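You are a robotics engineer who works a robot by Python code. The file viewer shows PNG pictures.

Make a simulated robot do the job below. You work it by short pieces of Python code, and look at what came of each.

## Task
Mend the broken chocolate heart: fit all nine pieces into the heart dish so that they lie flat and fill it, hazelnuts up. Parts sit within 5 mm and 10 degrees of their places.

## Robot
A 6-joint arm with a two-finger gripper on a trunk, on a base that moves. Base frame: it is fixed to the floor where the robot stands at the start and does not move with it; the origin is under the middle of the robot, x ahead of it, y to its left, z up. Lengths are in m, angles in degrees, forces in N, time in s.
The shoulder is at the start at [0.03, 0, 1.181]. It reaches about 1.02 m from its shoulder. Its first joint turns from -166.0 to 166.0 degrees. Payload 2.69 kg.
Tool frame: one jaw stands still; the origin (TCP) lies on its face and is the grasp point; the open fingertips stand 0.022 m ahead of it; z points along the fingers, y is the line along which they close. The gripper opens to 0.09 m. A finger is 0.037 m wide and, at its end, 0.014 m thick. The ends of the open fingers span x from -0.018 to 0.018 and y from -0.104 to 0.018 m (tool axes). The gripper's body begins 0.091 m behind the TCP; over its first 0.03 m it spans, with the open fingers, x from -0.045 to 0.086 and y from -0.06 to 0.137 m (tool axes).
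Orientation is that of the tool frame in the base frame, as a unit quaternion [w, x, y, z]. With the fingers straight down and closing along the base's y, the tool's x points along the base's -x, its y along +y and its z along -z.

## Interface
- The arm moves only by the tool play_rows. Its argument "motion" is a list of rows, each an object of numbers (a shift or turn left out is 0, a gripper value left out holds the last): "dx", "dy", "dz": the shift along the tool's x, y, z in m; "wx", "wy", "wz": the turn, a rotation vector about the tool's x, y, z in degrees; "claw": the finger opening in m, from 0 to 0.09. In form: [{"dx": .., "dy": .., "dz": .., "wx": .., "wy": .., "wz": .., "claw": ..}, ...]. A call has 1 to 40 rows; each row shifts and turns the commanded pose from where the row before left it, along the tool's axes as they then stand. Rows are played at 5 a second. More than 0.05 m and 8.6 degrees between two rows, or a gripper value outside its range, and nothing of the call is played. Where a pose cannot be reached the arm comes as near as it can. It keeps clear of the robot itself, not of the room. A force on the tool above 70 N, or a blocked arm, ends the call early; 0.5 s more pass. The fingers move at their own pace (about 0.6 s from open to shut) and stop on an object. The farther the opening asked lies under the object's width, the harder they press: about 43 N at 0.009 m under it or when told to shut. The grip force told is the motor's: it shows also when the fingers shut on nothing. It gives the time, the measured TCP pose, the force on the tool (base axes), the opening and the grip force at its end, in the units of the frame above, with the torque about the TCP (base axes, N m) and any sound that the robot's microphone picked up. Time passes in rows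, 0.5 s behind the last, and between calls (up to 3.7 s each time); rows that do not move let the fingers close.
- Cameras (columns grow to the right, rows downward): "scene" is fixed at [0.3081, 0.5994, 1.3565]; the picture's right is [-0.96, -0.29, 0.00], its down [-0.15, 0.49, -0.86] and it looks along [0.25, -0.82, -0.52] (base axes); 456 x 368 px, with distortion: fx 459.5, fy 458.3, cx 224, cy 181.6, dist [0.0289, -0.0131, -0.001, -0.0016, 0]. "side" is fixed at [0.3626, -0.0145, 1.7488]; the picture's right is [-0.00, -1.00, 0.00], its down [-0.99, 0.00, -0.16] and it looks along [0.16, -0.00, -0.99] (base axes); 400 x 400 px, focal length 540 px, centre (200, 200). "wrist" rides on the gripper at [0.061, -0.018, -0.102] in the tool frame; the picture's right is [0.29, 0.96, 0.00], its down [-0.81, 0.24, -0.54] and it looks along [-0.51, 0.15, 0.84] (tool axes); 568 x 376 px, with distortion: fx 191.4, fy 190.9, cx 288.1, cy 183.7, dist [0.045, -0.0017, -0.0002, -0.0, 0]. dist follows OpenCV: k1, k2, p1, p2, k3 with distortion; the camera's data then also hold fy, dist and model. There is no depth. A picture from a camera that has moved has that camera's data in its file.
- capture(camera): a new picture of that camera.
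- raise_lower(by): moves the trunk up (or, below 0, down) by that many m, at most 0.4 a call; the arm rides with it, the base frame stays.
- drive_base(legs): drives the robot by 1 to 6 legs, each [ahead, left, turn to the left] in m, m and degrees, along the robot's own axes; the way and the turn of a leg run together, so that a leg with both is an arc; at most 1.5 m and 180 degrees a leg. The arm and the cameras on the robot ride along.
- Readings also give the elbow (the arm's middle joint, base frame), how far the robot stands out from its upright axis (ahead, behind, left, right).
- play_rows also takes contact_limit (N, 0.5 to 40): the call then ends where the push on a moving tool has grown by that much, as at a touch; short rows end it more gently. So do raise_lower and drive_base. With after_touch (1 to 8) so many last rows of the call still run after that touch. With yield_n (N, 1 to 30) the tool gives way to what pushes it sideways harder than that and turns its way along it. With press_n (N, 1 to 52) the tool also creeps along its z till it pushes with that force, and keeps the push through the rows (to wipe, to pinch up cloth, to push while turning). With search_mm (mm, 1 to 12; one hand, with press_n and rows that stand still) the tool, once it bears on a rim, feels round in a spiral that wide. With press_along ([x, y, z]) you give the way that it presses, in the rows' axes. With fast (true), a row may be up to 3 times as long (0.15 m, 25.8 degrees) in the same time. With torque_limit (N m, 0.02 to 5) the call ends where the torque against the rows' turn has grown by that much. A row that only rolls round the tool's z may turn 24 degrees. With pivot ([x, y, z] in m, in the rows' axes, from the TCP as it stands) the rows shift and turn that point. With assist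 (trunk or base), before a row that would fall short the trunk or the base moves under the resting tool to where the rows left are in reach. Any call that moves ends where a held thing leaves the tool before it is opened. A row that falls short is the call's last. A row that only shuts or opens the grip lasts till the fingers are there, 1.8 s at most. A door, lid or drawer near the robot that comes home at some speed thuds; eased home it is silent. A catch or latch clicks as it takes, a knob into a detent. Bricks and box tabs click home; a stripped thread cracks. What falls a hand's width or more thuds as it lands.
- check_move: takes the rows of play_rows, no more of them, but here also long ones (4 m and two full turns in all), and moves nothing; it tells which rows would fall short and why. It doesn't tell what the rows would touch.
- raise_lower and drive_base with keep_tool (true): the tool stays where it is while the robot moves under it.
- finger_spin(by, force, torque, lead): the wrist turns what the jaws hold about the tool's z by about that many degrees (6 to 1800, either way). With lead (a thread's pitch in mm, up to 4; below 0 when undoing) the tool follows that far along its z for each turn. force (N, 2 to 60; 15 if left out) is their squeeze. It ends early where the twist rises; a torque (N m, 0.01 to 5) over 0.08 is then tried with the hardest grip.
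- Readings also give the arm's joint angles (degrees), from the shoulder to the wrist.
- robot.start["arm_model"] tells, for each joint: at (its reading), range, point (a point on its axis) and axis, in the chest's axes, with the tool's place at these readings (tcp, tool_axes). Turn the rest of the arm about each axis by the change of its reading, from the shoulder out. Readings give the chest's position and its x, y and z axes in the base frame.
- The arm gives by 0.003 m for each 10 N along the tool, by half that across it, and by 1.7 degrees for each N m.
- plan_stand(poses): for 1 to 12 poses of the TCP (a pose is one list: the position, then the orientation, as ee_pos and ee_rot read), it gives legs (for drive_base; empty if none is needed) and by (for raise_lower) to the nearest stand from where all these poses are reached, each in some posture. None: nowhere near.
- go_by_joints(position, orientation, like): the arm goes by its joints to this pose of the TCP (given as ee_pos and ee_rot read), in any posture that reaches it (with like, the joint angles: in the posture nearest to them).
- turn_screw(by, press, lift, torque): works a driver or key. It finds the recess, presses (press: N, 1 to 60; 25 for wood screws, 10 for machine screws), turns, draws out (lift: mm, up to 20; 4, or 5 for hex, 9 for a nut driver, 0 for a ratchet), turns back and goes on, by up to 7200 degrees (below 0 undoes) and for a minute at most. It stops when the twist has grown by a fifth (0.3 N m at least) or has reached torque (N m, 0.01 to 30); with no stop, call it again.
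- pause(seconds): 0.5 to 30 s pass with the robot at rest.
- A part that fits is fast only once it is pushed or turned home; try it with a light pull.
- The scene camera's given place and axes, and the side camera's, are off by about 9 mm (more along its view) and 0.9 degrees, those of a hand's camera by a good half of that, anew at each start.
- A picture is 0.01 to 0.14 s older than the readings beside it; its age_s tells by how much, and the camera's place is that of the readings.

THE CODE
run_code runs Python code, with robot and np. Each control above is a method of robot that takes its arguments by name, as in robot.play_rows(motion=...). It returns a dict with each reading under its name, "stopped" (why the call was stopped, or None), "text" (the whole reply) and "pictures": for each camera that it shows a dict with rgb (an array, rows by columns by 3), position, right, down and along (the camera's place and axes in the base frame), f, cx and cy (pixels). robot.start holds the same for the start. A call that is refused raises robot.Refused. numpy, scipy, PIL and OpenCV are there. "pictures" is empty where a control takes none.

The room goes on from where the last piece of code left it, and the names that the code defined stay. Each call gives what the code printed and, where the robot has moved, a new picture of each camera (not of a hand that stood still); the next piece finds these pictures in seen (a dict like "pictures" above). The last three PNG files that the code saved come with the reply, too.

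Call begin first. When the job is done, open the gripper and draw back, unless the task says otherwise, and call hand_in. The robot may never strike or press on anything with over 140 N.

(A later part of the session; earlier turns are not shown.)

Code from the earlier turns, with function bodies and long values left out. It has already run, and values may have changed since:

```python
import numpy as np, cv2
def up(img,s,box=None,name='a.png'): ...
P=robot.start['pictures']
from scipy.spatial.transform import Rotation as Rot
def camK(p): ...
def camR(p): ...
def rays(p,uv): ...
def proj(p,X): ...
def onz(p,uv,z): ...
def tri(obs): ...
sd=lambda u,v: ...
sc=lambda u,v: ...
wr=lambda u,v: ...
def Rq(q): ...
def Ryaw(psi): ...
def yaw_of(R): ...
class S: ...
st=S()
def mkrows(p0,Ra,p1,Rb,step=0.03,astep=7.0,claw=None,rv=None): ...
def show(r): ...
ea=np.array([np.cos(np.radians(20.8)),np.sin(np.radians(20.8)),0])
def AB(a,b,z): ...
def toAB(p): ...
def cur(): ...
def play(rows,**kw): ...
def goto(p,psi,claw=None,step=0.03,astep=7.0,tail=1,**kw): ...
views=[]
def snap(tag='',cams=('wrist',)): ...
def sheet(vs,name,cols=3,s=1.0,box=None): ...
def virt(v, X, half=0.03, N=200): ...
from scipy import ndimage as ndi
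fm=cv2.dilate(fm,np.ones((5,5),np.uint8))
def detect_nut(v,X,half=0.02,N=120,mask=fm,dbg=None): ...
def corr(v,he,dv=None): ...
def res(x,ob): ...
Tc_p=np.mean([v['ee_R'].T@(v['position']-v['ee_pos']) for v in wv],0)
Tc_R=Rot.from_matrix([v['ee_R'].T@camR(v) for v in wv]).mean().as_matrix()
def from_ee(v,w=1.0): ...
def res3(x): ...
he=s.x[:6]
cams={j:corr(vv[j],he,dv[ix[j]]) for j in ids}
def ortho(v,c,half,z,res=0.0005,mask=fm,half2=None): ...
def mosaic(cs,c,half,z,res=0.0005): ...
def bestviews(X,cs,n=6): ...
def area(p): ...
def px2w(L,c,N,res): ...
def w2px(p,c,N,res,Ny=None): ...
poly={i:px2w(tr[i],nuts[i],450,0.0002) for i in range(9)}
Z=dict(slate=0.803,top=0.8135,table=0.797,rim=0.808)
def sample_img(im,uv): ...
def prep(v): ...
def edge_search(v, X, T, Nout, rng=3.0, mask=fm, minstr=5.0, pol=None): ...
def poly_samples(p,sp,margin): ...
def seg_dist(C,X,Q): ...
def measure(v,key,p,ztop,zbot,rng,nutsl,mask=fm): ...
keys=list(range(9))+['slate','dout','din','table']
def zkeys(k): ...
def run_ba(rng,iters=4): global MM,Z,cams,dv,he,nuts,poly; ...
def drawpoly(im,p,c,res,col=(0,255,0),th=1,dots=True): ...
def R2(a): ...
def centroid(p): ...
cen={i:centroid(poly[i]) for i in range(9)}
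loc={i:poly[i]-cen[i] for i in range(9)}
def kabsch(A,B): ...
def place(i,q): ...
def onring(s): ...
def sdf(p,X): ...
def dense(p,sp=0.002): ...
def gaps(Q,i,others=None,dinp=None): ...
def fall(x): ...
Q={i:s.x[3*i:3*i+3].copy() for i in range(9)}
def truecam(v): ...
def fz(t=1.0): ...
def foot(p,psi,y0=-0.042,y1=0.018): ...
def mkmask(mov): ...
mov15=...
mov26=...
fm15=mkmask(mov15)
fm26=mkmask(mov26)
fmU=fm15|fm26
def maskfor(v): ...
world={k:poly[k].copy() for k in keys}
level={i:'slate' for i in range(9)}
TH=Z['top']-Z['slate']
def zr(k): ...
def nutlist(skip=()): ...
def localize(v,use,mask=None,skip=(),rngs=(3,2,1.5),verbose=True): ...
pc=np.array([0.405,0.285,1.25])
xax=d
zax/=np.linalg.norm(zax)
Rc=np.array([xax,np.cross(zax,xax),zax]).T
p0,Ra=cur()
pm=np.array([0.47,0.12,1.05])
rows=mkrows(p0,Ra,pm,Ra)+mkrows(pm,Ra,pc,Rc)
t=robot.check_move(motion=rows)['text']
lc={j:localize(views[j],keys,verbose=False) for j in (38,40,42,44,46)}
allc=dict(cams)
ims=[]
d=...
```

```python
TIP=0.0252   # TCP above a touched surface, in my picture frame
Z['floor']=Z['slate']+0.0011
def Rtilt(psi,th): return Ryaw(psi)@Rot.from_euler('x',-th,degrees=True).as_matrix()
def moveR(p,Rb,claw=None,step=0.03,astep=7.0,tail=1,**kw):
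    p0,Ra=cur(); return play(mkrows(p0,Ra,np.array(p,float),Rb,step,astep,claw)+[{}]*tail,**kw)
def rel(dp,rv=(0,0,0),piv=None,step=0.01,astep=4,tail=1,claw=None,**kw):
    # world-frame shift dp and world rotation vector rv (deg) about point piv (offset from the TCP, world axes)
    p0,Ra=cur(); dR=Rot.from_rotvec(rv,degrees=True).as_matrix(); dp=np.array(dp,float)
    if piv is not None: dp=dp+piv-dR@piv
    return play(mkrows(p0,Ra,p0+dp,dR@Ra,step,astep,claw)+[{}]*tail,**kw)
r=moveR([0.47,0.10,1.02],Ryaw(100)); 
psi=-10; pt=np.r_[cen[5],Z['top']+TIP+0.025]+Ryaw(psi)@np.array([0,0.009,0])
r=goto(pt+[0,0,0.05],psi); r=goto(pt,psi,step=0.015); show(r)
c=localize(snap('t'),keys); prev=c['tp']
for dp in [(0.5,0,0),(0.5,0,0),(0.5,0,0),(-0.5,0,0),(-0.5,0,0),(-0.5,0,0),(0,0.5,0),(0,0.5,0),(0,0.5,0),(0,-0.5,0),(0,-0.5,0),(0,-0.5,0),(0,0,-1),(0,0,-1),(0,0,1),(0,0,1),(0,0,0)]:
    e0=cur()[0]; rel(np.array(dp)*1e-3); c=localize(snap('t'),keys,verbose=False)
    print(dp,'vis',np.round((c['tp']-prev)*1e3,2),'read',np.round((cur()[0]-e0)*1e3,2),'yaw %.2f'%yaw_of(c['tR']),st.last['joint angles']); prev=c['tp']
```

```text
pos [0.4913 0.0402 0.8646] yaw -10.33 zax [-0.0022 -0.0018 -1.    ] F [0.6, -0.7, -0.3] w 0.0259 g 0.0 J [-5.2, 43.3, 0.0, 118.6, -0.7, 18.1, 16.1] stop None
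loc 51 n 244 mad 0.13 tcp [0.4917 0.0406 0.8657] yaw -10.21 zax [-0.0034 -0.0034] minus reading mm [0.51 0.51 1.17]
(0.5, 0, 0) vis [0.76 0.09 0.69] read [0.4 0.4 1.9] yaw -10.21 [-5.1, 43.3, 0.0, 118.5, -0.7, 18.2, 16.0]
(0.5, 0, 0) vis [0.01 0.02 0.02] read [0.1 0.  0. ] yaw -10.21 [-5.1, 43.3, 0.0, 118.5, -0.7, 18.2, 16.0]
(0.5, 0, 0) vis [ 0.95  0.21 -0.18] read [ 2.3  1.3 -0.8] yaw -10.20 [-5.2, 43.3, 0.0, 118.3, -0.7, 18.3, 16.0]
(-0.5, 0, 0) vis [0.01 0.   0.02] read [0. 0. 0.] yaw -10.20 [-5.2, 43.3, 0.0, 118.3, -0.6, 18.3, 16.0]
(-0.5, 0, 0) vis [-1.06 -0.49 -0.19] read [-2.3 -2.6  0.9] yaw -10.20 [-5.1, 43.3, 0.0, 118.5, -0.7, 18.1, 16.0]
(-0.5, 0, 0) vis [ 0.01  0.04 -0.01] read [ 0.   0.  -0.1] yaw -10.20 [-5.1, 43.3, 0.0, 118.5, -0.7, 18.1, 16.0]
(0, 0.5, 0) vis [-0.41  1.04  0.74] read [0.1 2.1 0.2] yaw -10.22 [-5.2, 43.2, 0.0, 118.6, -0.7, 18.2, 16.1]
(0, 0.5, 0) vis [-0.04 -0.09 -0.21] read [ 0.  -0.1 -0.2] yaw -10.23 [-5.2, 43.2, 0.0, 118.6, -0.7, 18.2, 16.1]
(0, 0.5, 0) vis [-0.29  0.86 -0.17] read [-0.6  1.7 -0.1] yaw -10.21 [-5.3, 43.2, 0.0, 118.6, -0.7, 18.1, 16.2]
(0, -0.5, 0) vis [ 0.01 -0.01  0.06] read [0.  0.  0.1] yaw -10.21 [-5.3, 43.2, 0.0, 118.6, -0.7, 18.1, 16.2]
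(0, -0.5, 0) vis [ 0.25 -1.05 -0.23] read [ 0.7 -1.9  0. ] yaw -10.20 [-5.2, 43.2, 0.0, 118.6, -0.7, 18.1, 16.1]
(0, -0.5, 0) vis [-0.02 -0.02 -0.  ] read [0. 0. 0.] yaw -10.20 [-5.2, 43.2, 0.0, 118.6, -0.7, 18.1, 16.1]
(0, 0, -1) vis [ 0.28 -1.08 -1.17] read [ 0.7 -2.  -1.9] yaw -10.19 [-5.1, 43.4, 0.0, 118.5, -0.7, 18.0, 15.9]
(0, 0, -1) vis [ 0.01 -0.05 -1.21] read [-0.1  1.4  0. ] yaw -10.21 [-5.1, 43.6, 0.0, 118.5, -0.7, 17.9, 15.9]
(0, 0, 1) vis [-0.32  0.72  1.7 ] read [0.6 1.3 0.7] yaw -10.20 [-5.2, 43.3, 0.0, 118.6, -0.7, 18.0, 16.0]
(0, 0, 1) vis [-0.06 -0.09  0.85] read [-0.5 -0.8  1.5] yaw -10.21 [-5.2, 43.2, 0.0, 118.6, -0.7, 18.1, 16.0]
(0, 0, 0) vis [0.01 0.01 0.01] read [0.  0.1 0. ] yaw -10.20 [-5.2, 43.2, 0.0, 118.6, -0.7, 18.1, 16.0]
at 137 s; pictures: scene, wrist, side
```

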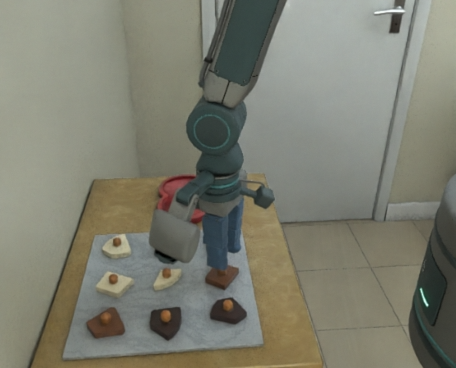

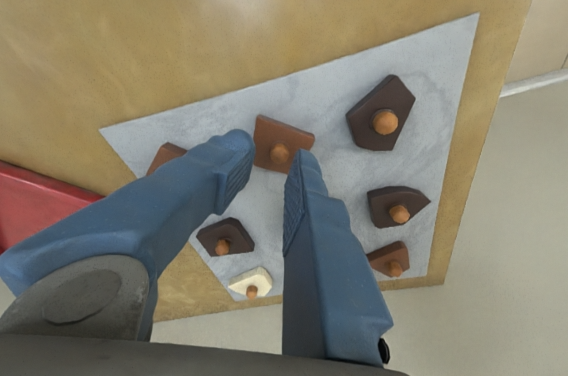

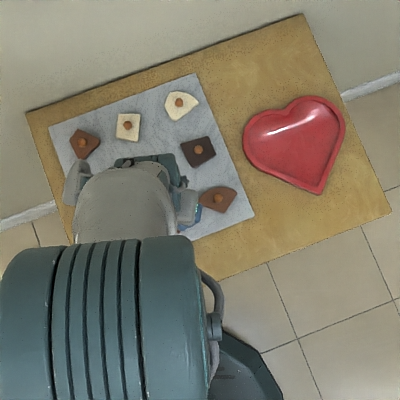

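```python
def look(use=None,skip=(),verbose=False,tag=''):
    return localize(snap(tag),[k for k in (use or keys) if k not in skip],skip=skip,verbose=verbose)
def intool(c,X): return c['tR'].T@(np.array(X)-c['tp'])
c=look(verbose=True)
tgt=np.r_[cen[5],Z['top']+TIP+0.004]+Ryaw(psi)@np.array([0,0.0092,0])
rel(np.r_[(tgt-c['tp'])[:2],0]); c=look(verbose=True)
rel(tgt-c['tp'],step=0.004,contact_limit=4); c=look(verbose=True)
print('nut base in tool mm',intool(c,np.r_[cen[5],Z['top']])*1e3)
sheet([c],'a.png',1,4,(180,80,380,250))
```

```text
loc 69 n 248 mad 0.15 tcp [0.4918 0.0408 0.8664] yaw -10.20 zax [-0.0043 -0.0037] minus reading mm [-0.77 -0.24 -0.29]
loc 70 n 246 mad 0.14 tcp [0.4915 0.0417 0.8661] yaw -10.19 zax [-0.0036 -0.0037] minus reading mm [-0.2  -0.43  0.64]
loc 71 n 179 mad 0.16 tcp [0.4913 0.0424 0.8439] yaw -10.21 zax [-0.0035 -0.0042] minus reading mm [-0.3   0.28 -0.06]
nut base in tool mm [-0.3123 -9.7003 29.2078]
at 140 s; pictures: scene, wrist, side, a.png
```

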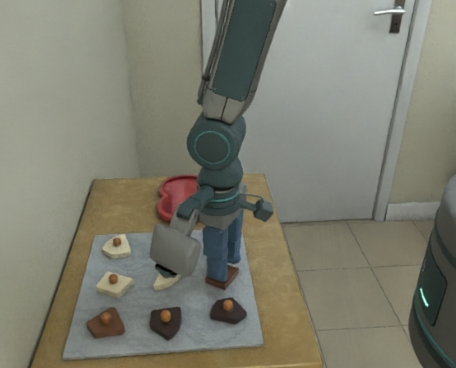

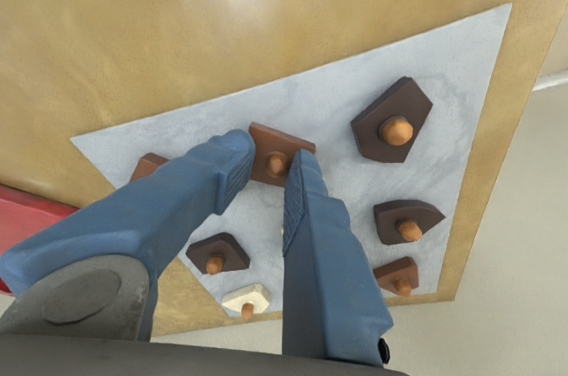

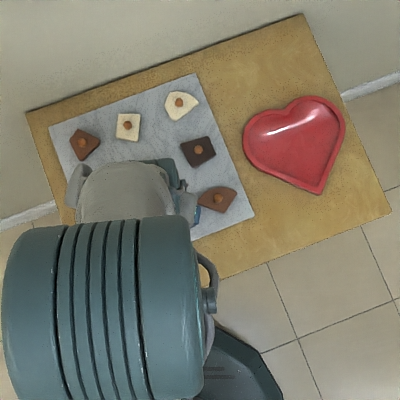

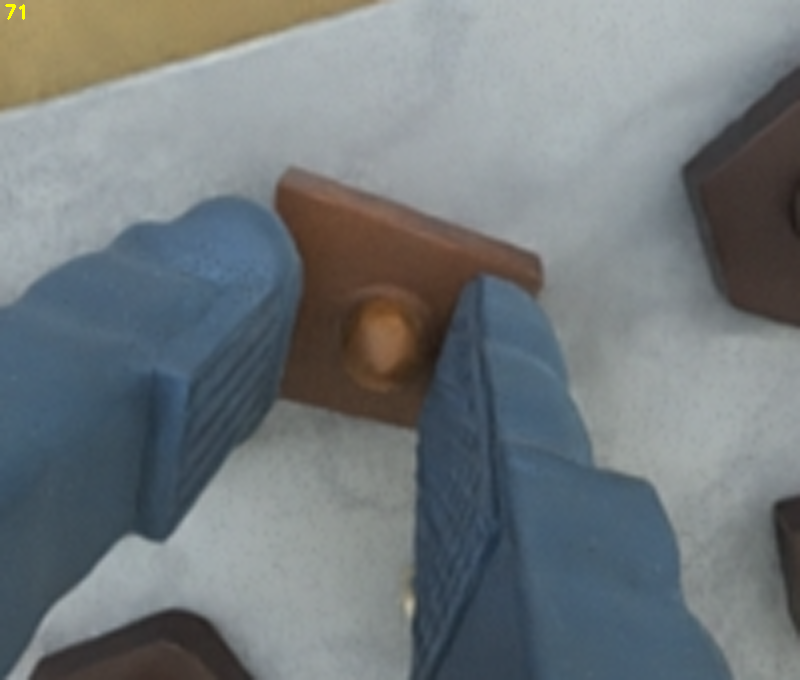

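```python
rel(Ryaw(psi)@np.array([0,-0.0015,0])); c=look(verbose=True); print(intool(c,np.r_[cen[5],Z['top']])*1e3)
r=play([dict(dz=0.001)]*7,contact_limit=3.0); print(fz()); c0=look(verbose=True); print(intool(c0,np.r_[cen[5],Z['top']])*1e3)
rel([0,0,0.0011]); c1=look(verbose=True); print(intool(c1,np.r_[cen[5],Z['top']])*1e3,fz())
r=play([dict(claw=0.019),{},{}]); show(r)
r=play([dict(claw=0.0155),{},{}]); show(r); c2=look(skip=[5])
r=play([dict(claw=0.012),{},{}]); show(r); print(fz()); c3=look(skip=[5],verbose=True); sc3=snap('',('scene',))
sheet([c0,c1,c2,c3],'a.png',2,5,(215,100,345,210))
sheet([sc3],'b.png',1,8,(180,230,270,310))
```

```text
loc 72 n 178 mad 0.15 tcp [0.4908 0.0399 0.8445] yaw -10.19 zax [-0.0048 -0.0043] minus reading mm [-0.83 -1.25  0.02]
[-0.4356 -7.2006 29.7704]
STOPPED: stopped in row 6: the force on the tool changed by as much as was asked; the commanded pose now lies on the row's line, as far along as the tool got
[-0.5 -0.7  0.6]
loc 73 n 175 mad 0.18 tcp [0.491  0.0398 0.841 ] yaw -10.16 zax [-0.0046 -0.0035] minus reading mm [-0.25  0.6  -0.78]
[-0.1187 -7.1448 26.271 ]
loc 74 n 176 mad 0.15 tcp [0.4906 0.0407 0.8418] yaw -10.22 zax [-0.0039 -0.0039] minus reading mm [-0.1   0.52 -0.14]
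[-0.7112 -7.9605 27.0083] [ 0.7 -0.2  0.7]
pos [0.4907 0.0401 0.8417] yaw -10.21 zax [-0.0002 -0.002  -1.    ] F [0.0, 0.4, 0.1] w 0.0189 g 0.2 J [-5.2, 46.5, 0.0, 117.9, -0.8, 15.5, 16.2] stop None
pos [0.4909 0.0401 0.8418] yaw -10.21 zax [-0.0022 -0.0018 -1.    ] F [0.3, -0.1, 0.1] w 0.0148 g 0.1 J [-5.2, 46.5, 0.0, 117.9, -0.8, 15.7, 16.2] stop None
pos [0.4918 0.0399 0.8424] yaw -10.21 zax [ 0.0018 -0.0022 -1.    ] F [0.5, 0.0, -0.6] w 0.0122 g 0.0 J [-5.1, 46.3, 0.0, 118.2, -0.5, 15.1, 15.8] stop None
[0.2 0.5 0. ]
loc 76 n 156 mad 0.17 tcp [0.4906 0.0404 0.8425] yaw -10.19 zax [ 0.0003 -0.002 ] minus reading mm [-1.26  0.49  0.07]
at 152 s; pictures: scene, wrist, side, a.png, b.png
```

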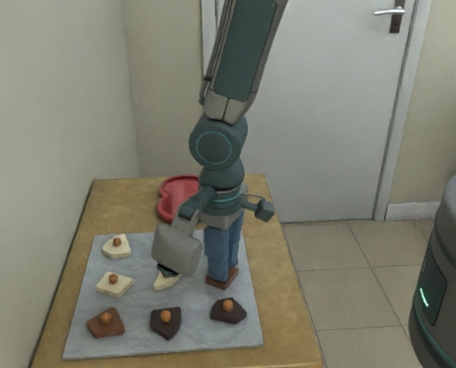

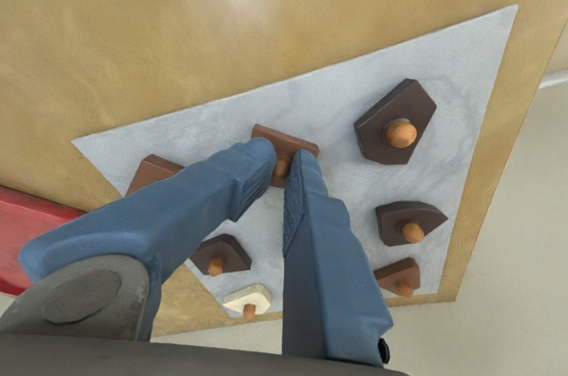

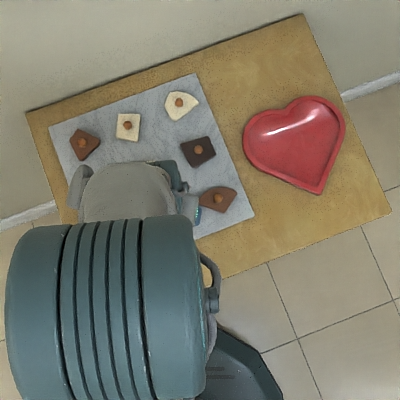

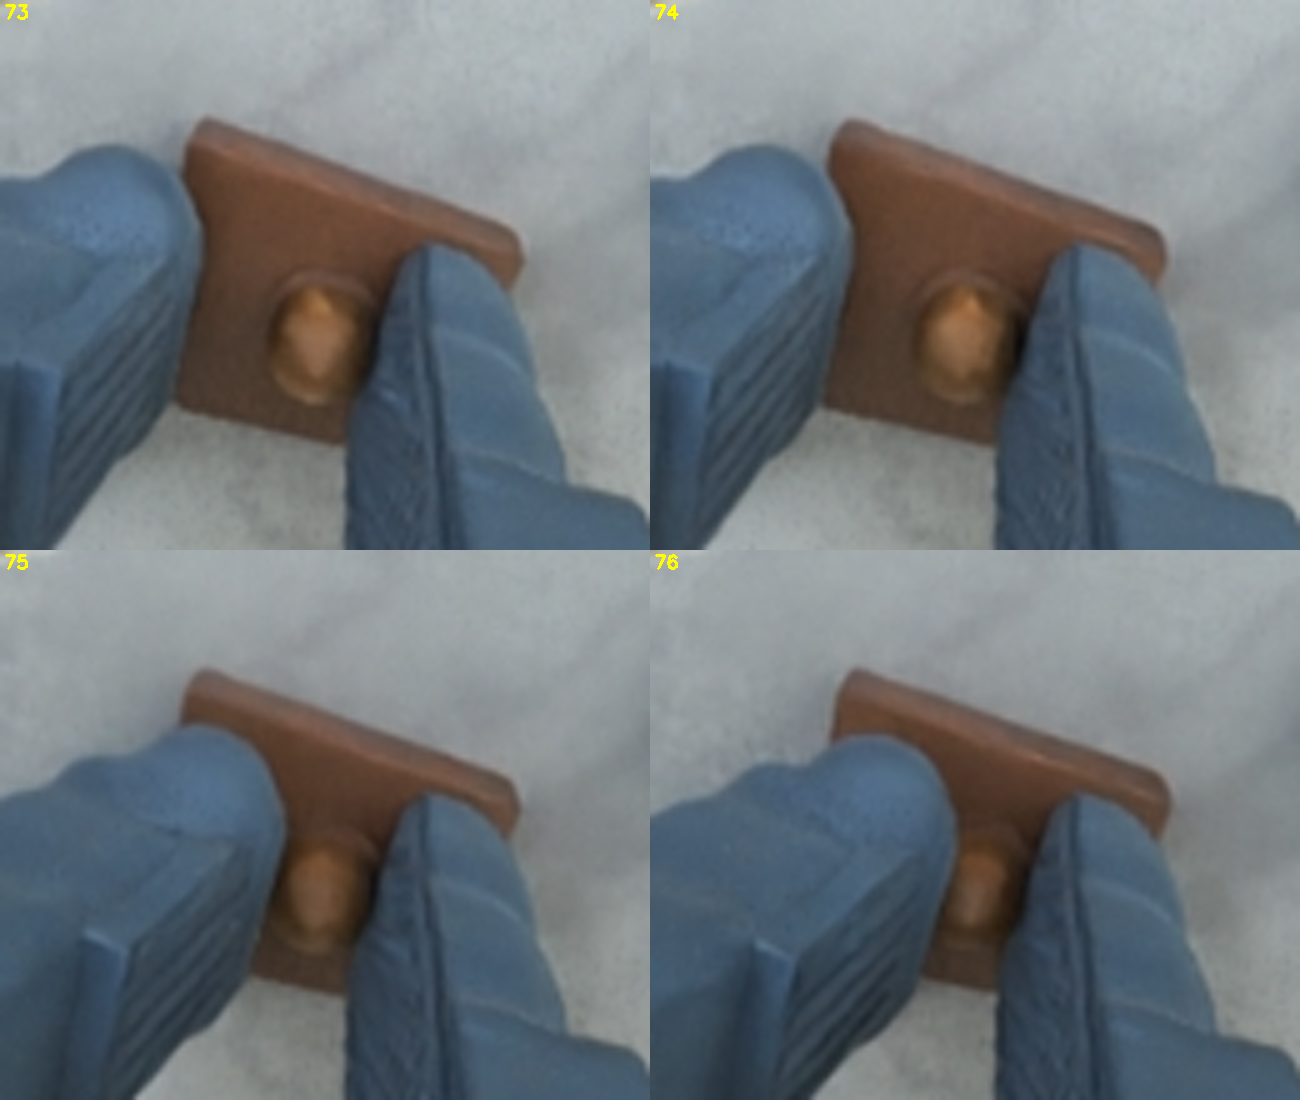

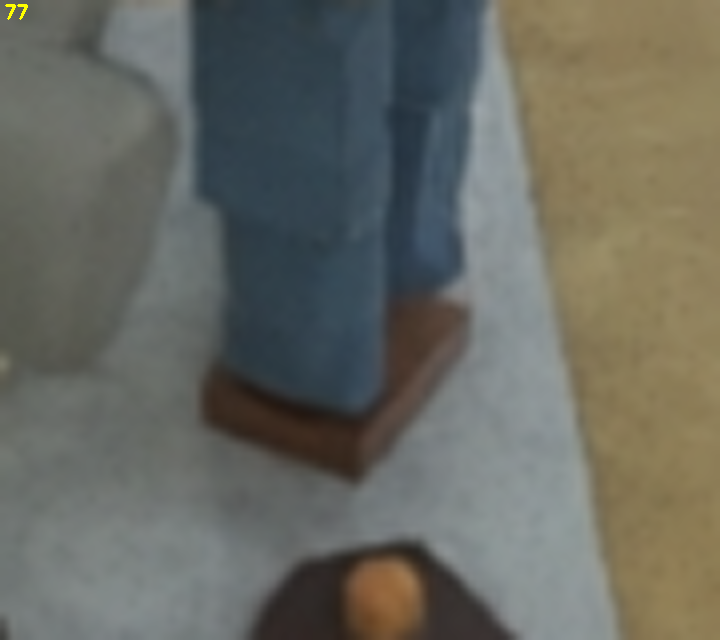

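```python
def tipw(c): return c['tp']+c['tR']@np.array([0,0,TIP])
def grasp_tcp(cxy,ztop,psi,th,h,gap=0.0005):
    R=Rtilt(psi,th); off=0.0075+gap+0.0103*np.tan(np.radians(th))
    tip=np.r_[cxy,ztop+0.001+h]+Ryaw(psi)@np.array([0,off,0])
    return tip-R@np.array([0,0,TIP]),R
play([dict(claw=0.019),{},{}]); rel([0,0,0.025],step=0.008)
th=12
tp,Rg=grasp_tcp(cen[5],Z['top'],psi,th,0.022,0.001)
moveR(tp,Rg,astep=3); c=look(verbose=True); show(st.last)
rel(np.r_[(tp-c['tp'])[:2],0]); c=look(verbose=True)
tp,Rg=grasp_tcp(cen[5],Z['top'],psi,th,0.004,0.001)
rel(tp-c['tp'],step=0.004,contact_limit=4); c1=look(verbose=True); print((tp-c1['tp'])*1e3)
sc3=snap('',('scene',))
sheet([c,c1],'a.png',2,5,(215,100,345,210))
sheet([sc3],'b.png',1,8,(180,230,270,310))
```

```text
loc 78 n 185 mad 0.18 tcp [0.4898 0.0375 0.8629] yaw -10.02 zax [0.0335 0.2072] minus reading mm [-1.75 -1.12  0.05]
pos [0.4916 0.0386 0.8628] yaw -10.03 zax [ 0.0362  0.2083 -0.9774] F [-0.1, 0.9, 1.2] w 0.019 g 0.2 J [1.4, 43.7, 0.0, 120.6, 42.0, 18.1, -31.7] stop None
loc 79 n 190 mad 0.21 tcp [0.4904 0.0384 0.8628] yaw -10.03 zax [0.0349 0.2076] minus reading mm [-0.73 -1.19 -0.39]
loc 80 n 143 mad 0.20 tcp [0.4903 0.0378 0.8443] yaw -10.03 zax [0.034  0.2079] minus reading mm [ 0.18 -0.25  0.04]
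[0.4539 0.1709 0.0934]
at 159 s; pictures: scene, wrist, side, a.png, b.png
```

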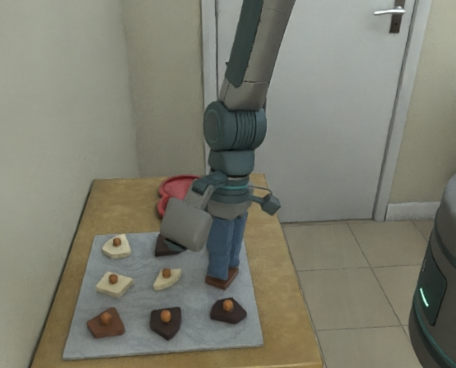

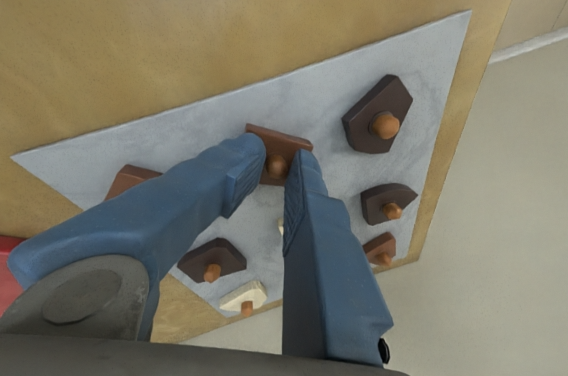

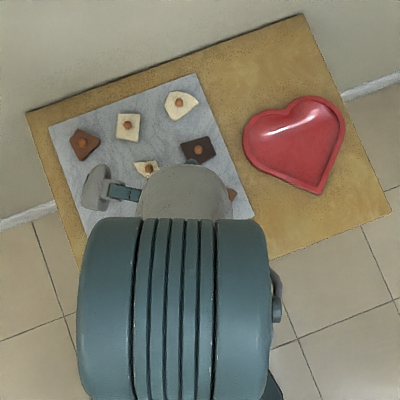

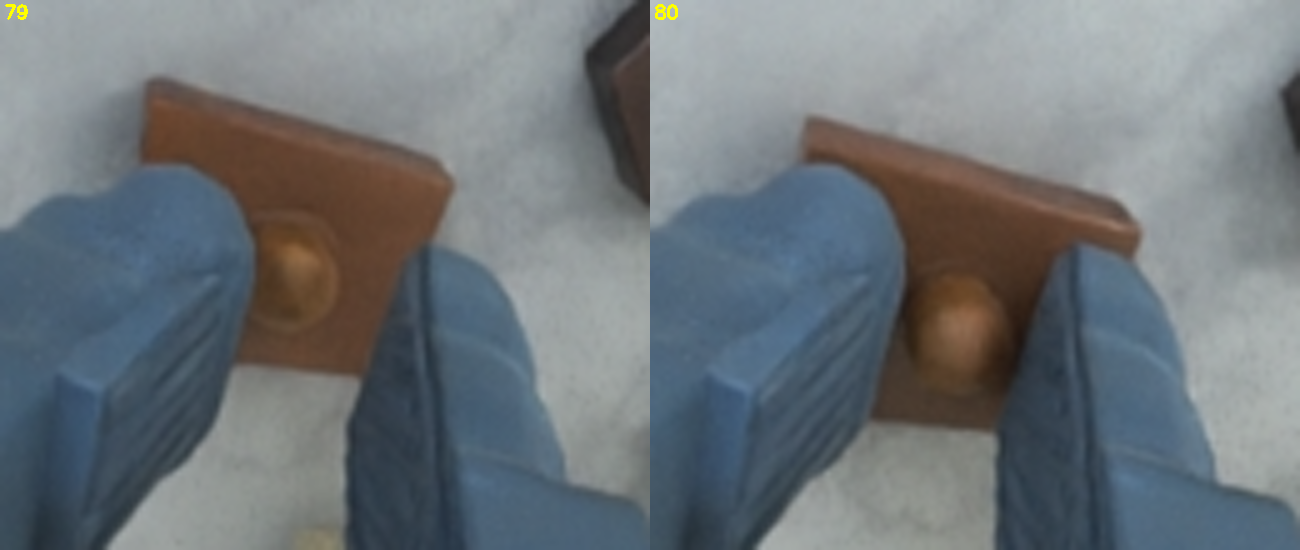

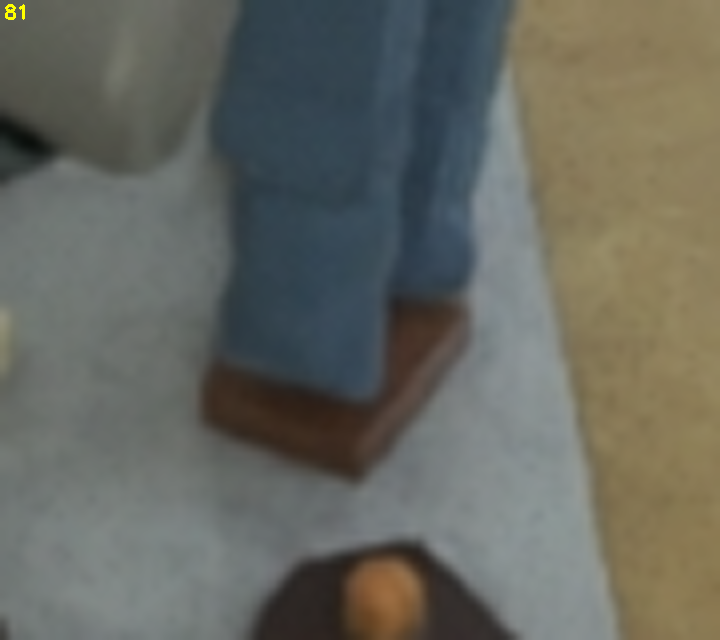

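```python
r=play(mkrows(*cur(),cur()[0]+[0,0,-0.007],cur()[1],step=0.001),contact_limit=3.0); print(fz()); c0=look(verbose=True); print('tip above top',(tipw(c0)[2]-Z['top'])*1e3)
rel([0,0,0.0008]); c1=look(verbose=True); print('tip above top',(tipw(c1)[2]-Z['top'])*1e3,fz())
r=play([dict(claw=0.0155),{},{}]); show(r)
r=play([dict(claw=0.011),{},{}]); show(r); print(fz()); c2=look(skip=[5],verbose=True); s2=snap('',('scene',))
rel([0,0,0.004],step=0.002); show(st.last); print(fz()); c3=look(skip=[5],verbose=True); s3=snap('',('scene',))
sheet([c0,c1,c2,c3],'a.png',2,5,(215,100,345,210))
sheet([s2,s3],'b.png',2,8,(180,230,270,310))
```

```text
STOPPED: stopped in row 6: the force on the tool changed by as much as was asked; the commanded pose now lies on the row's line, as far along as the tool got
[0.3 0.4 2. ]
loc 82 n 140 mad 0.21 tcp [0.4915 0.0382 0.8404] yaw -9.96 zax [0.0338 0.2083] minus reading mm [-0.34 -0.99  0.45]
tip above top 0.9355891733338062
loc 83 n 141 mad 0.19 tcp [0.4913 0.0386 0.8412] yaw -9.95 zax [0.0329 0.2079] minus reading mm [-0.13 -1.    0.69]
tip above top 1.7769251031889421 [ 0.4 -0.1  0.5]
pos [0.4916 0.0393 0.8406] yaw -10.03 zax [ 0.0343  0.2085 -0.9774] F [-0.1, -0.6, 0.4] w 0.0148 g 0.0 J [1.3, 46.8, 0.0, 119.4, 46.1, 16.7, -35.8] stop None
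pos [0.4909 0.0397 0.8408] yaw -10.15 zax [ 0.0323  0.2067 -0.9779] F [1.4, -0.3, 1.8] w 0.013 g 11.2 J [1.2, 46.7, 0.0, 119.5, 46.1, 16.8, -35.8] stop None
[ 1.  -0.4  2.5]
loc 84 n 131 mad 0.15 tcp [0.4906 0.0388 0.8414] yaw -10.03 zax [0.0308 0.2087] minus reading mm [-0.51 -1.51  0.  ]
pos [0.4904 0.04   0.8437] yaw -10.15 zax [ 0.0323  0.2067 -0.9779] F [-0.6, -0.2, -1.2] w 0.013 g 9.9 J [1.2, 46.3, 0.0, 119.7, 45.1, 17.0, -34.8] stop None
[ 0.4 -0.1  0. ]
loc 86 n 134 mad 0.15 tcp [0.4905 0.0391 0.8445] yaw -10.02 zax [0.0303 0.2076] minus reading mm [-0.02 -0.92  0.95]
at 172 s; pictures: scene, wrist, side, a.png, b.png
```

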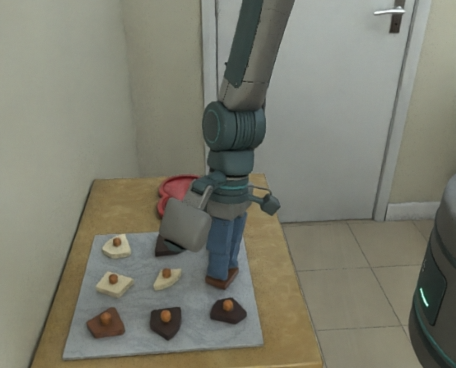

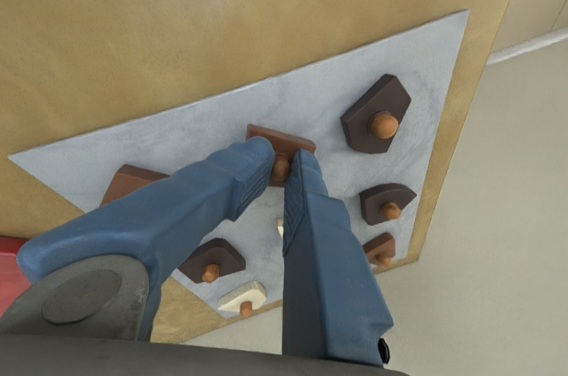

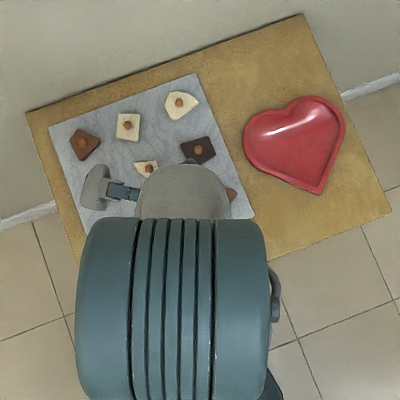

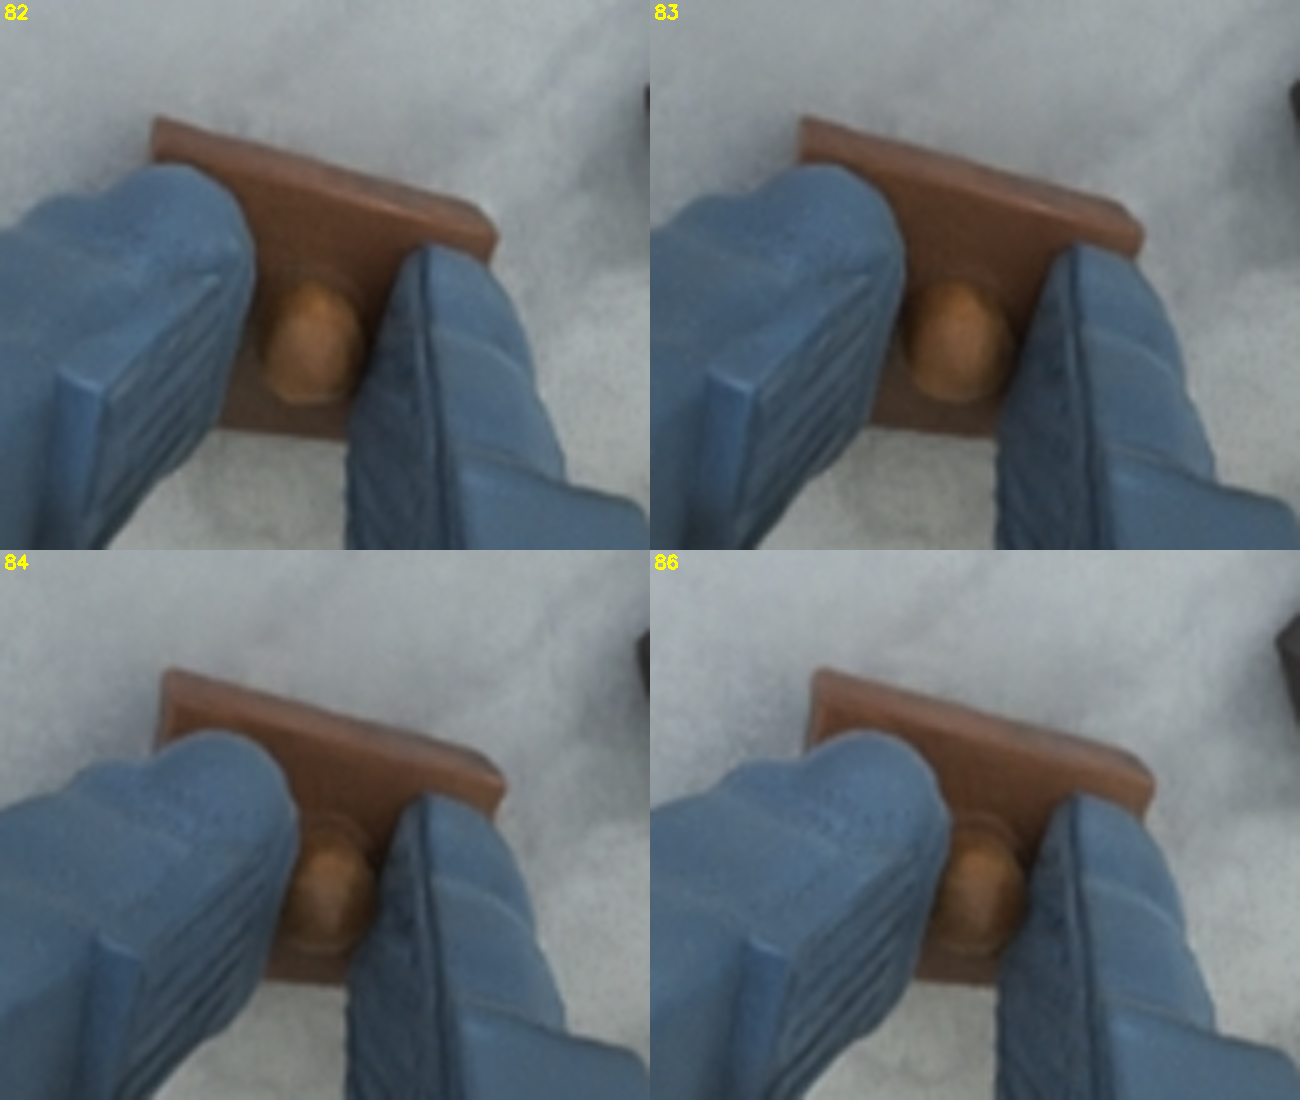

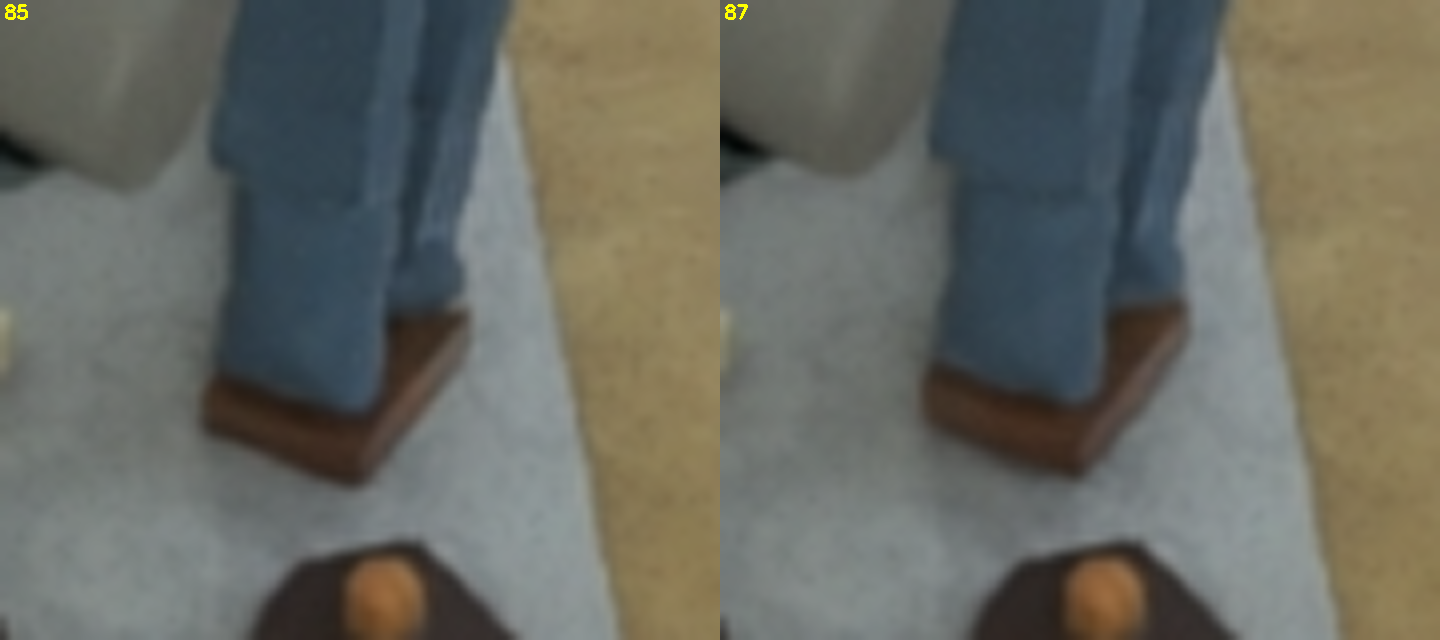

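```python
def bluemask(v):
    f=cv2.GaussianBlur(v['rgb'].astype(np.float32),(0,0),0.7)
    b=((f[...,2]-f[...,0])/(f.sum(2)+20)>0.085)
    b=ndi.binary_opening(b,iterations=1); lab,n=ndi.label(b); ar=np.bincount(lab.ravel()); ar[0]=0
    b=ar[lab]>400
    b=ndi.binary_fill_holes(ndi.binary_closing(b,iterations=2))
    core=cv2.erode(fm15,np.ones((7,7),np.uint8))>0 if v['width']<0.021 else cv2.erode(maskfor(v),np.ones((9,9),np.uint8))>0
    core[:200,150:282]=False
    return cv2.dilate((b|core).astype(np.uint8),np.ones((3,3),np.uint8))
POL={0:[-.6,-.45,0.05],3:[-.6,-.45,0.05],4:[-.6,-.45,0.05],2:[0,.45,.55],5:[0,.45,.55],6:[0,.45,.55],1:[.33,.33,.33],7:[.33,.33,.33],8:[.33,.33,.33]}
def ppose(q,zt): # top-centre position and rotation of a flat piece
    return np.r_[q[:2],zt],Rot.from_euler('z',q[2],degrees=True).as_matrix()
def pmeasure(c,i,p,R,rng,mask,pol='auto',sp=0.0015,toponly=False,minstr=4.0):
    L=loc[i]; E,Sx=poly_samples(L,sp,0.0015); A=L[E];B=L[(E+1)%len(L)]
    xy=A+(B-A)*Sx[:,None]; T=(B-A)/np.linalg.norm(B-A,axis=1)[:,None]; No=np.c_[T[:,1],-T[:,0]]
    cl=R.T@(c['position']-p); facing=((cl[:2]-xy)*No).sum(1)/cl[2]
    Xl=np.c_[xy,np.where(facing>0,-TH,0)]
    keep=np.ones(len(E),bool)
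    if toponly: keep&=facing<=0
    for dz in(0.003,0.011): keep&=seg_dist(cl,Xl,np.array([0,0,dz]))>0.0095
    ok,uv,n,b=edge_search(c,Xl@R.T+p,np.c_[T,0*Sx]@R.T,np.c_[No,0*Sx]@R.T,rng,mask,minstr,POL[i] if isinstance(pol,str) else pol)
    ok&=keep
    return Xl[ok],uv[ok],n[ok],E[ok]
def fitpiece(cs,i,p,R,sig=(0.003,0.003,0.0001,0.1,0.1,5),rngs=(3,2,1.5,1.2),masks=None,pol='auto',verbose=True):
    if isinstance(cs,dict): cs=[cs]
    masks=masks or [bluemask(c) if c['width']<0.08 else fm for c in cs]
    x=np.zeros(6); sg=np.r_[sig[:3],np.radians(sig[3:])]
    pose=lambda x:(p+x[:3],Rot.from_rotvec(x[3:]).as_matrix()@R)
    for rng in rngs:
        ms=[pmeasure(c,i,*pose(x),rng,m,pol) for c,m in zip(cs,masks)]
        def f(x):
            pp,RR=pose(x); return np.concatenate([((proj(c,m[0]@RR.T+pp)-m[1])*m[2]).sum(1) if len(m[0]) else np.zeros(0) for c,m in zip(cs,ms)])
        for it in range(4):
            r=f(x); J=np.array([(f(x+e*1e-6)-r)/1e-6 for e in np.eye(6)]).T
            w=(1/0.25)**2/(1+(r/0.35)**2)*0.25; Hh=J.T@(J*w[:,None])+np.diag(1/sg**2)
            x=x-np.linalg.solve(Hh,J.T@(w*r)+x/sg**2)
    sd=np.sqrt(np.diag(np.linalg.inv(Hh)))
    if verbose: print('piece',i,'n',len(r),'edges',np.bincount(np.concatenate([m[3] for m in ms]).astype(int),minlength=len(loc[i])),'mad %.2f'%np.median(np.abs(r)),'shift mm',np.round(x[:3]*1e3,2),'deg',np.round(np.degrees(x[3:]),2),'sd',np.round(sd[:3]*1e3,2),np.round(np.degrees(sd[3:]),2))
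    return pose(x)
def overlay(c,items,box=(215,100,345,210),s=5,polys=()):
    im=cv2.resize(c['rgb'][box[1]:box[3],box[0]:box[2]],None,fx=s,fy=s,interpolation=cv2.INTER_CUBIC).copy()
    tf=lambda X:np.round(((proj(c,X)-box[:2]+0.5)*s-0.5)*16).astype(np.int32)
    for i,p,R in items:
        for z,col in((0,(0,255,0)),(-TH,(0,200,255))):
            L=dense(loc[i],0.002); cv2.polylines(im,[tf(np.c_[loc[i],np.full(len(loc[i]),z)]@R.T+p)],True,col,1,cv2.LINE_AA,4)
        u=tf((np.array([[0,0,0.0175]])@R.T+p))[0]//16; cv2.circle(im,(int(u[0]),int(u[1])),2,(0,255,0),-1)
    for pl,z,col in polys: cv2.polylines(im,[tf(np.c_[pl,np.full(len(pl),z)])],True,col,1,cv2.LINE_AA,4)
    cv2.putText(im,str(c['id']),(4,18),0,0.6,(255,255,0),2)
    return im
p5,R5=ppose(np.r_[cen[5],0],Z['top'])
for cc in (c0,c1): fitpiece(cc,5,p5,R5)
pg,Rg_=fitpiece(c2,5,p5,R5)
def to_hand(c,p,R): return c['tR'].T@(p-c['tp']),c['tR'].T@R
def from_hand(c,h): return c['tp']+c['tR']@h[0],c['tR']@h[1]
hand=to_hand(c2,pg,Rg_); print(hand[0])
fitpiece(c3,5,*from_hand(c3,hand),sig=(.002,.002,.001,3,3,3))
st.last=robot.pause(seconds=20); show(st.last); c4=look(skip=[5],verbose=True)
fitpiece(c4,5,*from_hand(c4,hand),sig=(.002,.002,.001,3,3,3))
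m=bluemask(c4); im=c4['rgb'].copy(); cs_,_=cv2.findContours(m,cv2.RETR_LIST,cv2.CHAIN_APPROX_NONE); cv2.drawContours(im,cs_,-1,(255,0,0),1); up(im,2,None,'b.png')
sheet([overlay(c3,[(5,*from_hand(c3,hand))]),overlay(c4,[(5,*from_hand(c4,hand))])],'a.png',2)
```

```text
piece 5 n 53 edges [ 3 32  4  0 14] mad 0.17 shift mm [ 0.18  0.74 -0.04] deg [0.   0.01 1.19] sd [0.08 0.18 0.1 ] [0.1  0.1  0.28]
piece 5 n 54 edges [ 3 32  4  0 15] mad 0.15 shift mm [ 0.17  0.83 -0.04] deg [0.   0.01 1.25] sd [0.08 0.18 0.1 ] [0.1  0.1  0.28]
piece 5 n 52 edges [ 4 32  7  0  9] mad 0.11 shift mm [-0.64  2.91 -0.02] deg [0.   0.01 1.58] sd [0.08 0.14 0.1 ] [0.1  0.1  0.28]
[ 0.0007 -0.009   0.0253]
piece 5 n 51 edges [ 3 32  7  0  9] mad 0.07 shift mm [ 0.33  0.06 -0.61] deg [-0.66  1.77 -0.25] sd [0.17 0.21 0.51] [2.24 1.1  0.78]
pos [0.4905 0.04   0.8435] yaw -10.15 zax [ 0.0323  0.2067 -0.9779] F [0.3, -0.2, -0.7] w 0.013 g 10.5 J [1.2, 46.3, 0.0, 119.7, 45.2, 17.0, -34.8] stop None
loc 88 n 134 mad 0.16 tcp [0.4905 0.0391 0.8444] yaw -10.03 zax [0.0304 0.2074] minus reading mm [-0.03 -0.8   0.94]
piece 5 n 51 edges [ 3 32  7  0  9] mad 0.07 shift mm [ 0.38  0.12 -0.69] deg [-1.02  1.62 -0.19] sd [0.17 0.21 0.51] [2.23 1.11 0.78]
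at 192 s; pictures: scene, wrist, side, b.png, a.png
```

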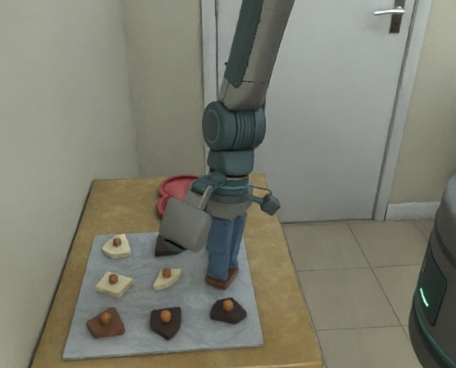

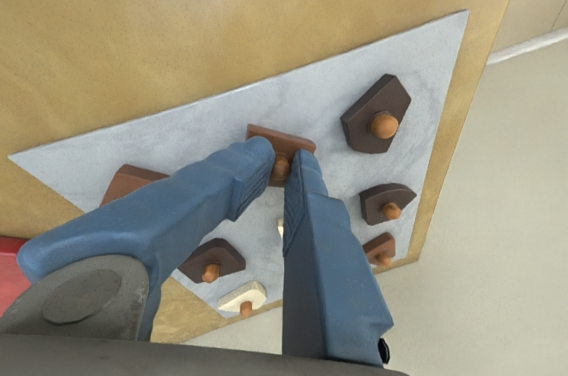

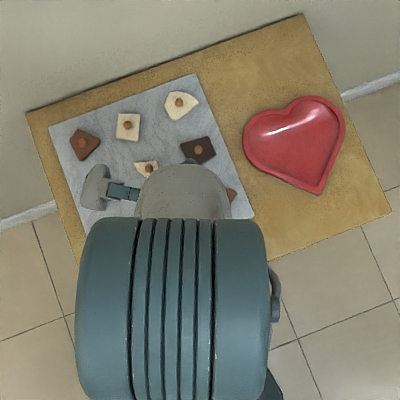

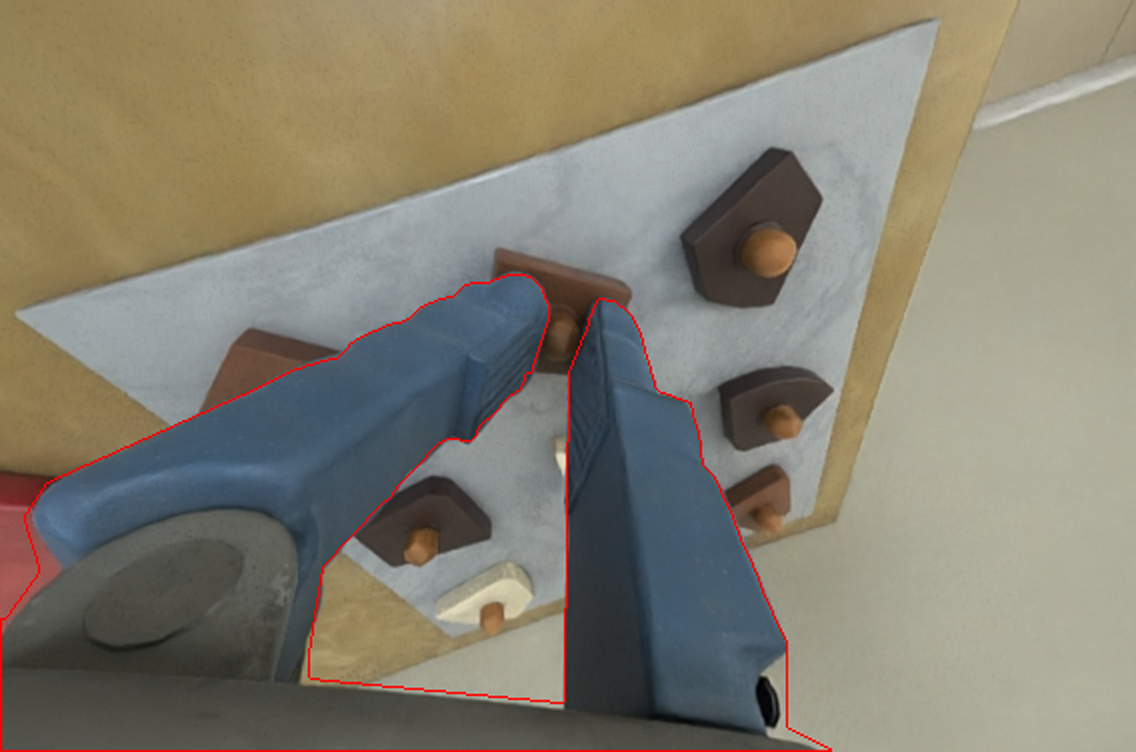

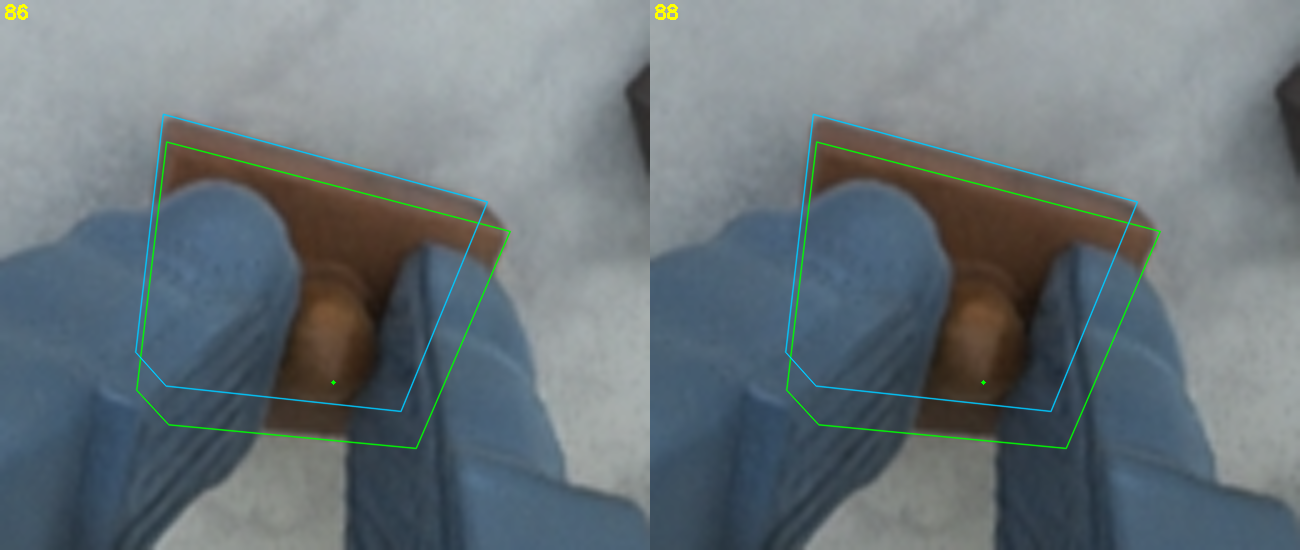

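```python
def jawrect(cxy,psi):
    R=Ryaw(psi); c=np.array([(0.019,-0.041,0),(0.019,0.028,0),(-0.019,0.028,0),(-0.019,-0.041,0)])@R.T
    f=c[:,:2]+np.array(cxy)[:2]; return f if area(f)>0 else f[::-1]
def nutclear(i,psi,others):
    if not others: return 0.099
    return sdf(jawrect(Q[i][:2],psi),np.array([Q[k][:2] for k in others])).min()-0.0075
HP=[(x,y,z,0) for x in(-0.047,0.047) for y in(0.137,) for z in(-0.08,-0.16)]+[(0.088,y,z,0) for y in(-0.04,0.0) for z in(-0.09,-0.13)]+[(x,-0.062,z,0) for x in(-0.045,0.045) for z in(-0.07,-0.13)]+[(0,0,-0.238,0.065)]
HP=np.array(HP)
def wallclear(cxy,psi,th=12):
    tp,R=grasp_tcp(cxy,0.815,psi,th,0); return 0.751-((HP[:,:3]@R.T+tp)@ea+HP[:,3]).max()
Q[6][2]=Q[6][2]-360 if Q[6][2]>180 else Q[6][2]
for i in range(9):
    print('piece',i,'turn %.0f'%Q[i][2])
    print('   ',' '.join('%d:(%d,%d)'%(ps,1e3*nutclear(i,ps+Q[i][2],[k for k in range(9) if k!=i]),1e3*min(wallclear(cen[i],ps),wallclear(Q[i][:2],ps+Q[i][2]))) for ps in range(-150,151,10) if -165<ps+Q[i][2]<140 and wallclear(cen[i],ps)>0.005))
```

```text
piece 0 turn 50
    -150:(2,7) -140:(1,7) 10:(6,22) 20:(8,27) 30:(12,19) 40:(14,12) 50:(11,5)
piece 1 turn -130
    -30:(-7,61) -20:(-1,70) -10:(0,83) 0:(1,99) 10:(3,117) 20:(3,122) 30:(2,114) 40:(0,106) 50:(1,99) 60:(8,93) 70:(8,87) 80:(6,83) 90:(3,79) 100:(4,77) 110:(7,76) 120:(9,77) 130:(9,79) 140:(8,82) 150:(5,83)
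piece 2 turn -70
    -90:(-8,123) -80:(-1,127) -70:(3,126) -60:(-1,110) -50:(-1,97) -40:(0,87) -30:(1,82) -20:(0,80) -10:(-2,82) 0:(0,88) 10:(5,83) 20:(2,80) 30:(0,81) 40:(2,87) 50:(4,96) 60:(5,109) 70:(5,124) 80:(4,143) 90:(1,146) 100:(0,139) 110:(3,131) 120:(8,124) 130:(11,118) 140:(13,112) 150:(14,108)
piece 3 turn -109
    0:(6,11) 10:(4,30) 20:(1,34) 30:(1,27) 40:(4,19) 50:(3,12) 60:(-2,6)
piece 4 turn -100
    -60:(-1,59) -50:(-3,56) -40:(-5,57) -30:(-1,63) -20:(0,72) -10:(-6,63) 0:(-10,57) 10:(-9,55) 20:(-8,57) 30:(-9,63) 40:(-10,58) 50:(-6,55) 60:(-1,57) 70:(-6,62) 80:(-12,71) 90:(-14,81) 100:(-13,78) 110:(-13,78) 120:(-14,78) 130:(-11,80) 140:(-5,83) 150:(-1,84)
piece 5 turn 80
    -150:(9,169) -140:(5,164) -130:(4,161) -120:(7,162) -110:(9,158) -100:(10,152) -90:(10,150) -80:(8,152) -70:(5,158) -60:(4,153) -50:(5,150) -40:(0,151) -30:(1,157) -20:(3,166) -10:(3,178) 0:(2,189) 10:(0,185) 20:(1,183) 30:(8,182) 40:(4,183) 50:(-1,185) 60:(-5,188)
piece 6 turn -70
    0:(2,13) 10:(4,31) 20:(5,36) 30:(0,28) 40:(-7,20) 50:(-5,13) 60:(-3,7)
piece 7 turn -58
    -100:(9,61) -90:(10,59) -80:(7,61) -70:(2,67) -60:(0,62) -50:(0,59) -40:(2,60) -30:(4,65) -20:(4,74) -10:(1,87) 0:(-5,96) 10:(-3,95) 20:(-1,97) 30:(-1,103) 40:(-3,110) 50:(-5,103) 60:(0,97) 70:(6,91) 80:(1,87) 90:(-1,83) 100:(0,81) 110:(1,80) 120:(-2,81) 130:(-8,83) 140:(-10,86) 150:(-8,87)
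piece 8 turn -4
    -150:(-13,110) -140:(-7,116) -130:(-2,101) -120:(1,87) -110:(1,76) -100:(-1,69) -90:(0,66) -80:(0,66) -70:(-5,71) -60:(-9,70) -50:(-7,66) -40:(-6,66) -30:(-7,70) -20:(-8,77) -10:(-5,89) 0:(-2,103) 10:(-3,121) 20:(-1,135) 30:(-2,127) 40:(-5,120) 50:(-3,112) 60:(-2,106) 70:(4,100) 80:(7,95) 90:(5,91) 100:(1,88) 110:(1,87) 120:(3,87) 130:(3,89) 140:(0,91)
at 192 s; pictures: none, as the robot has not moved
```

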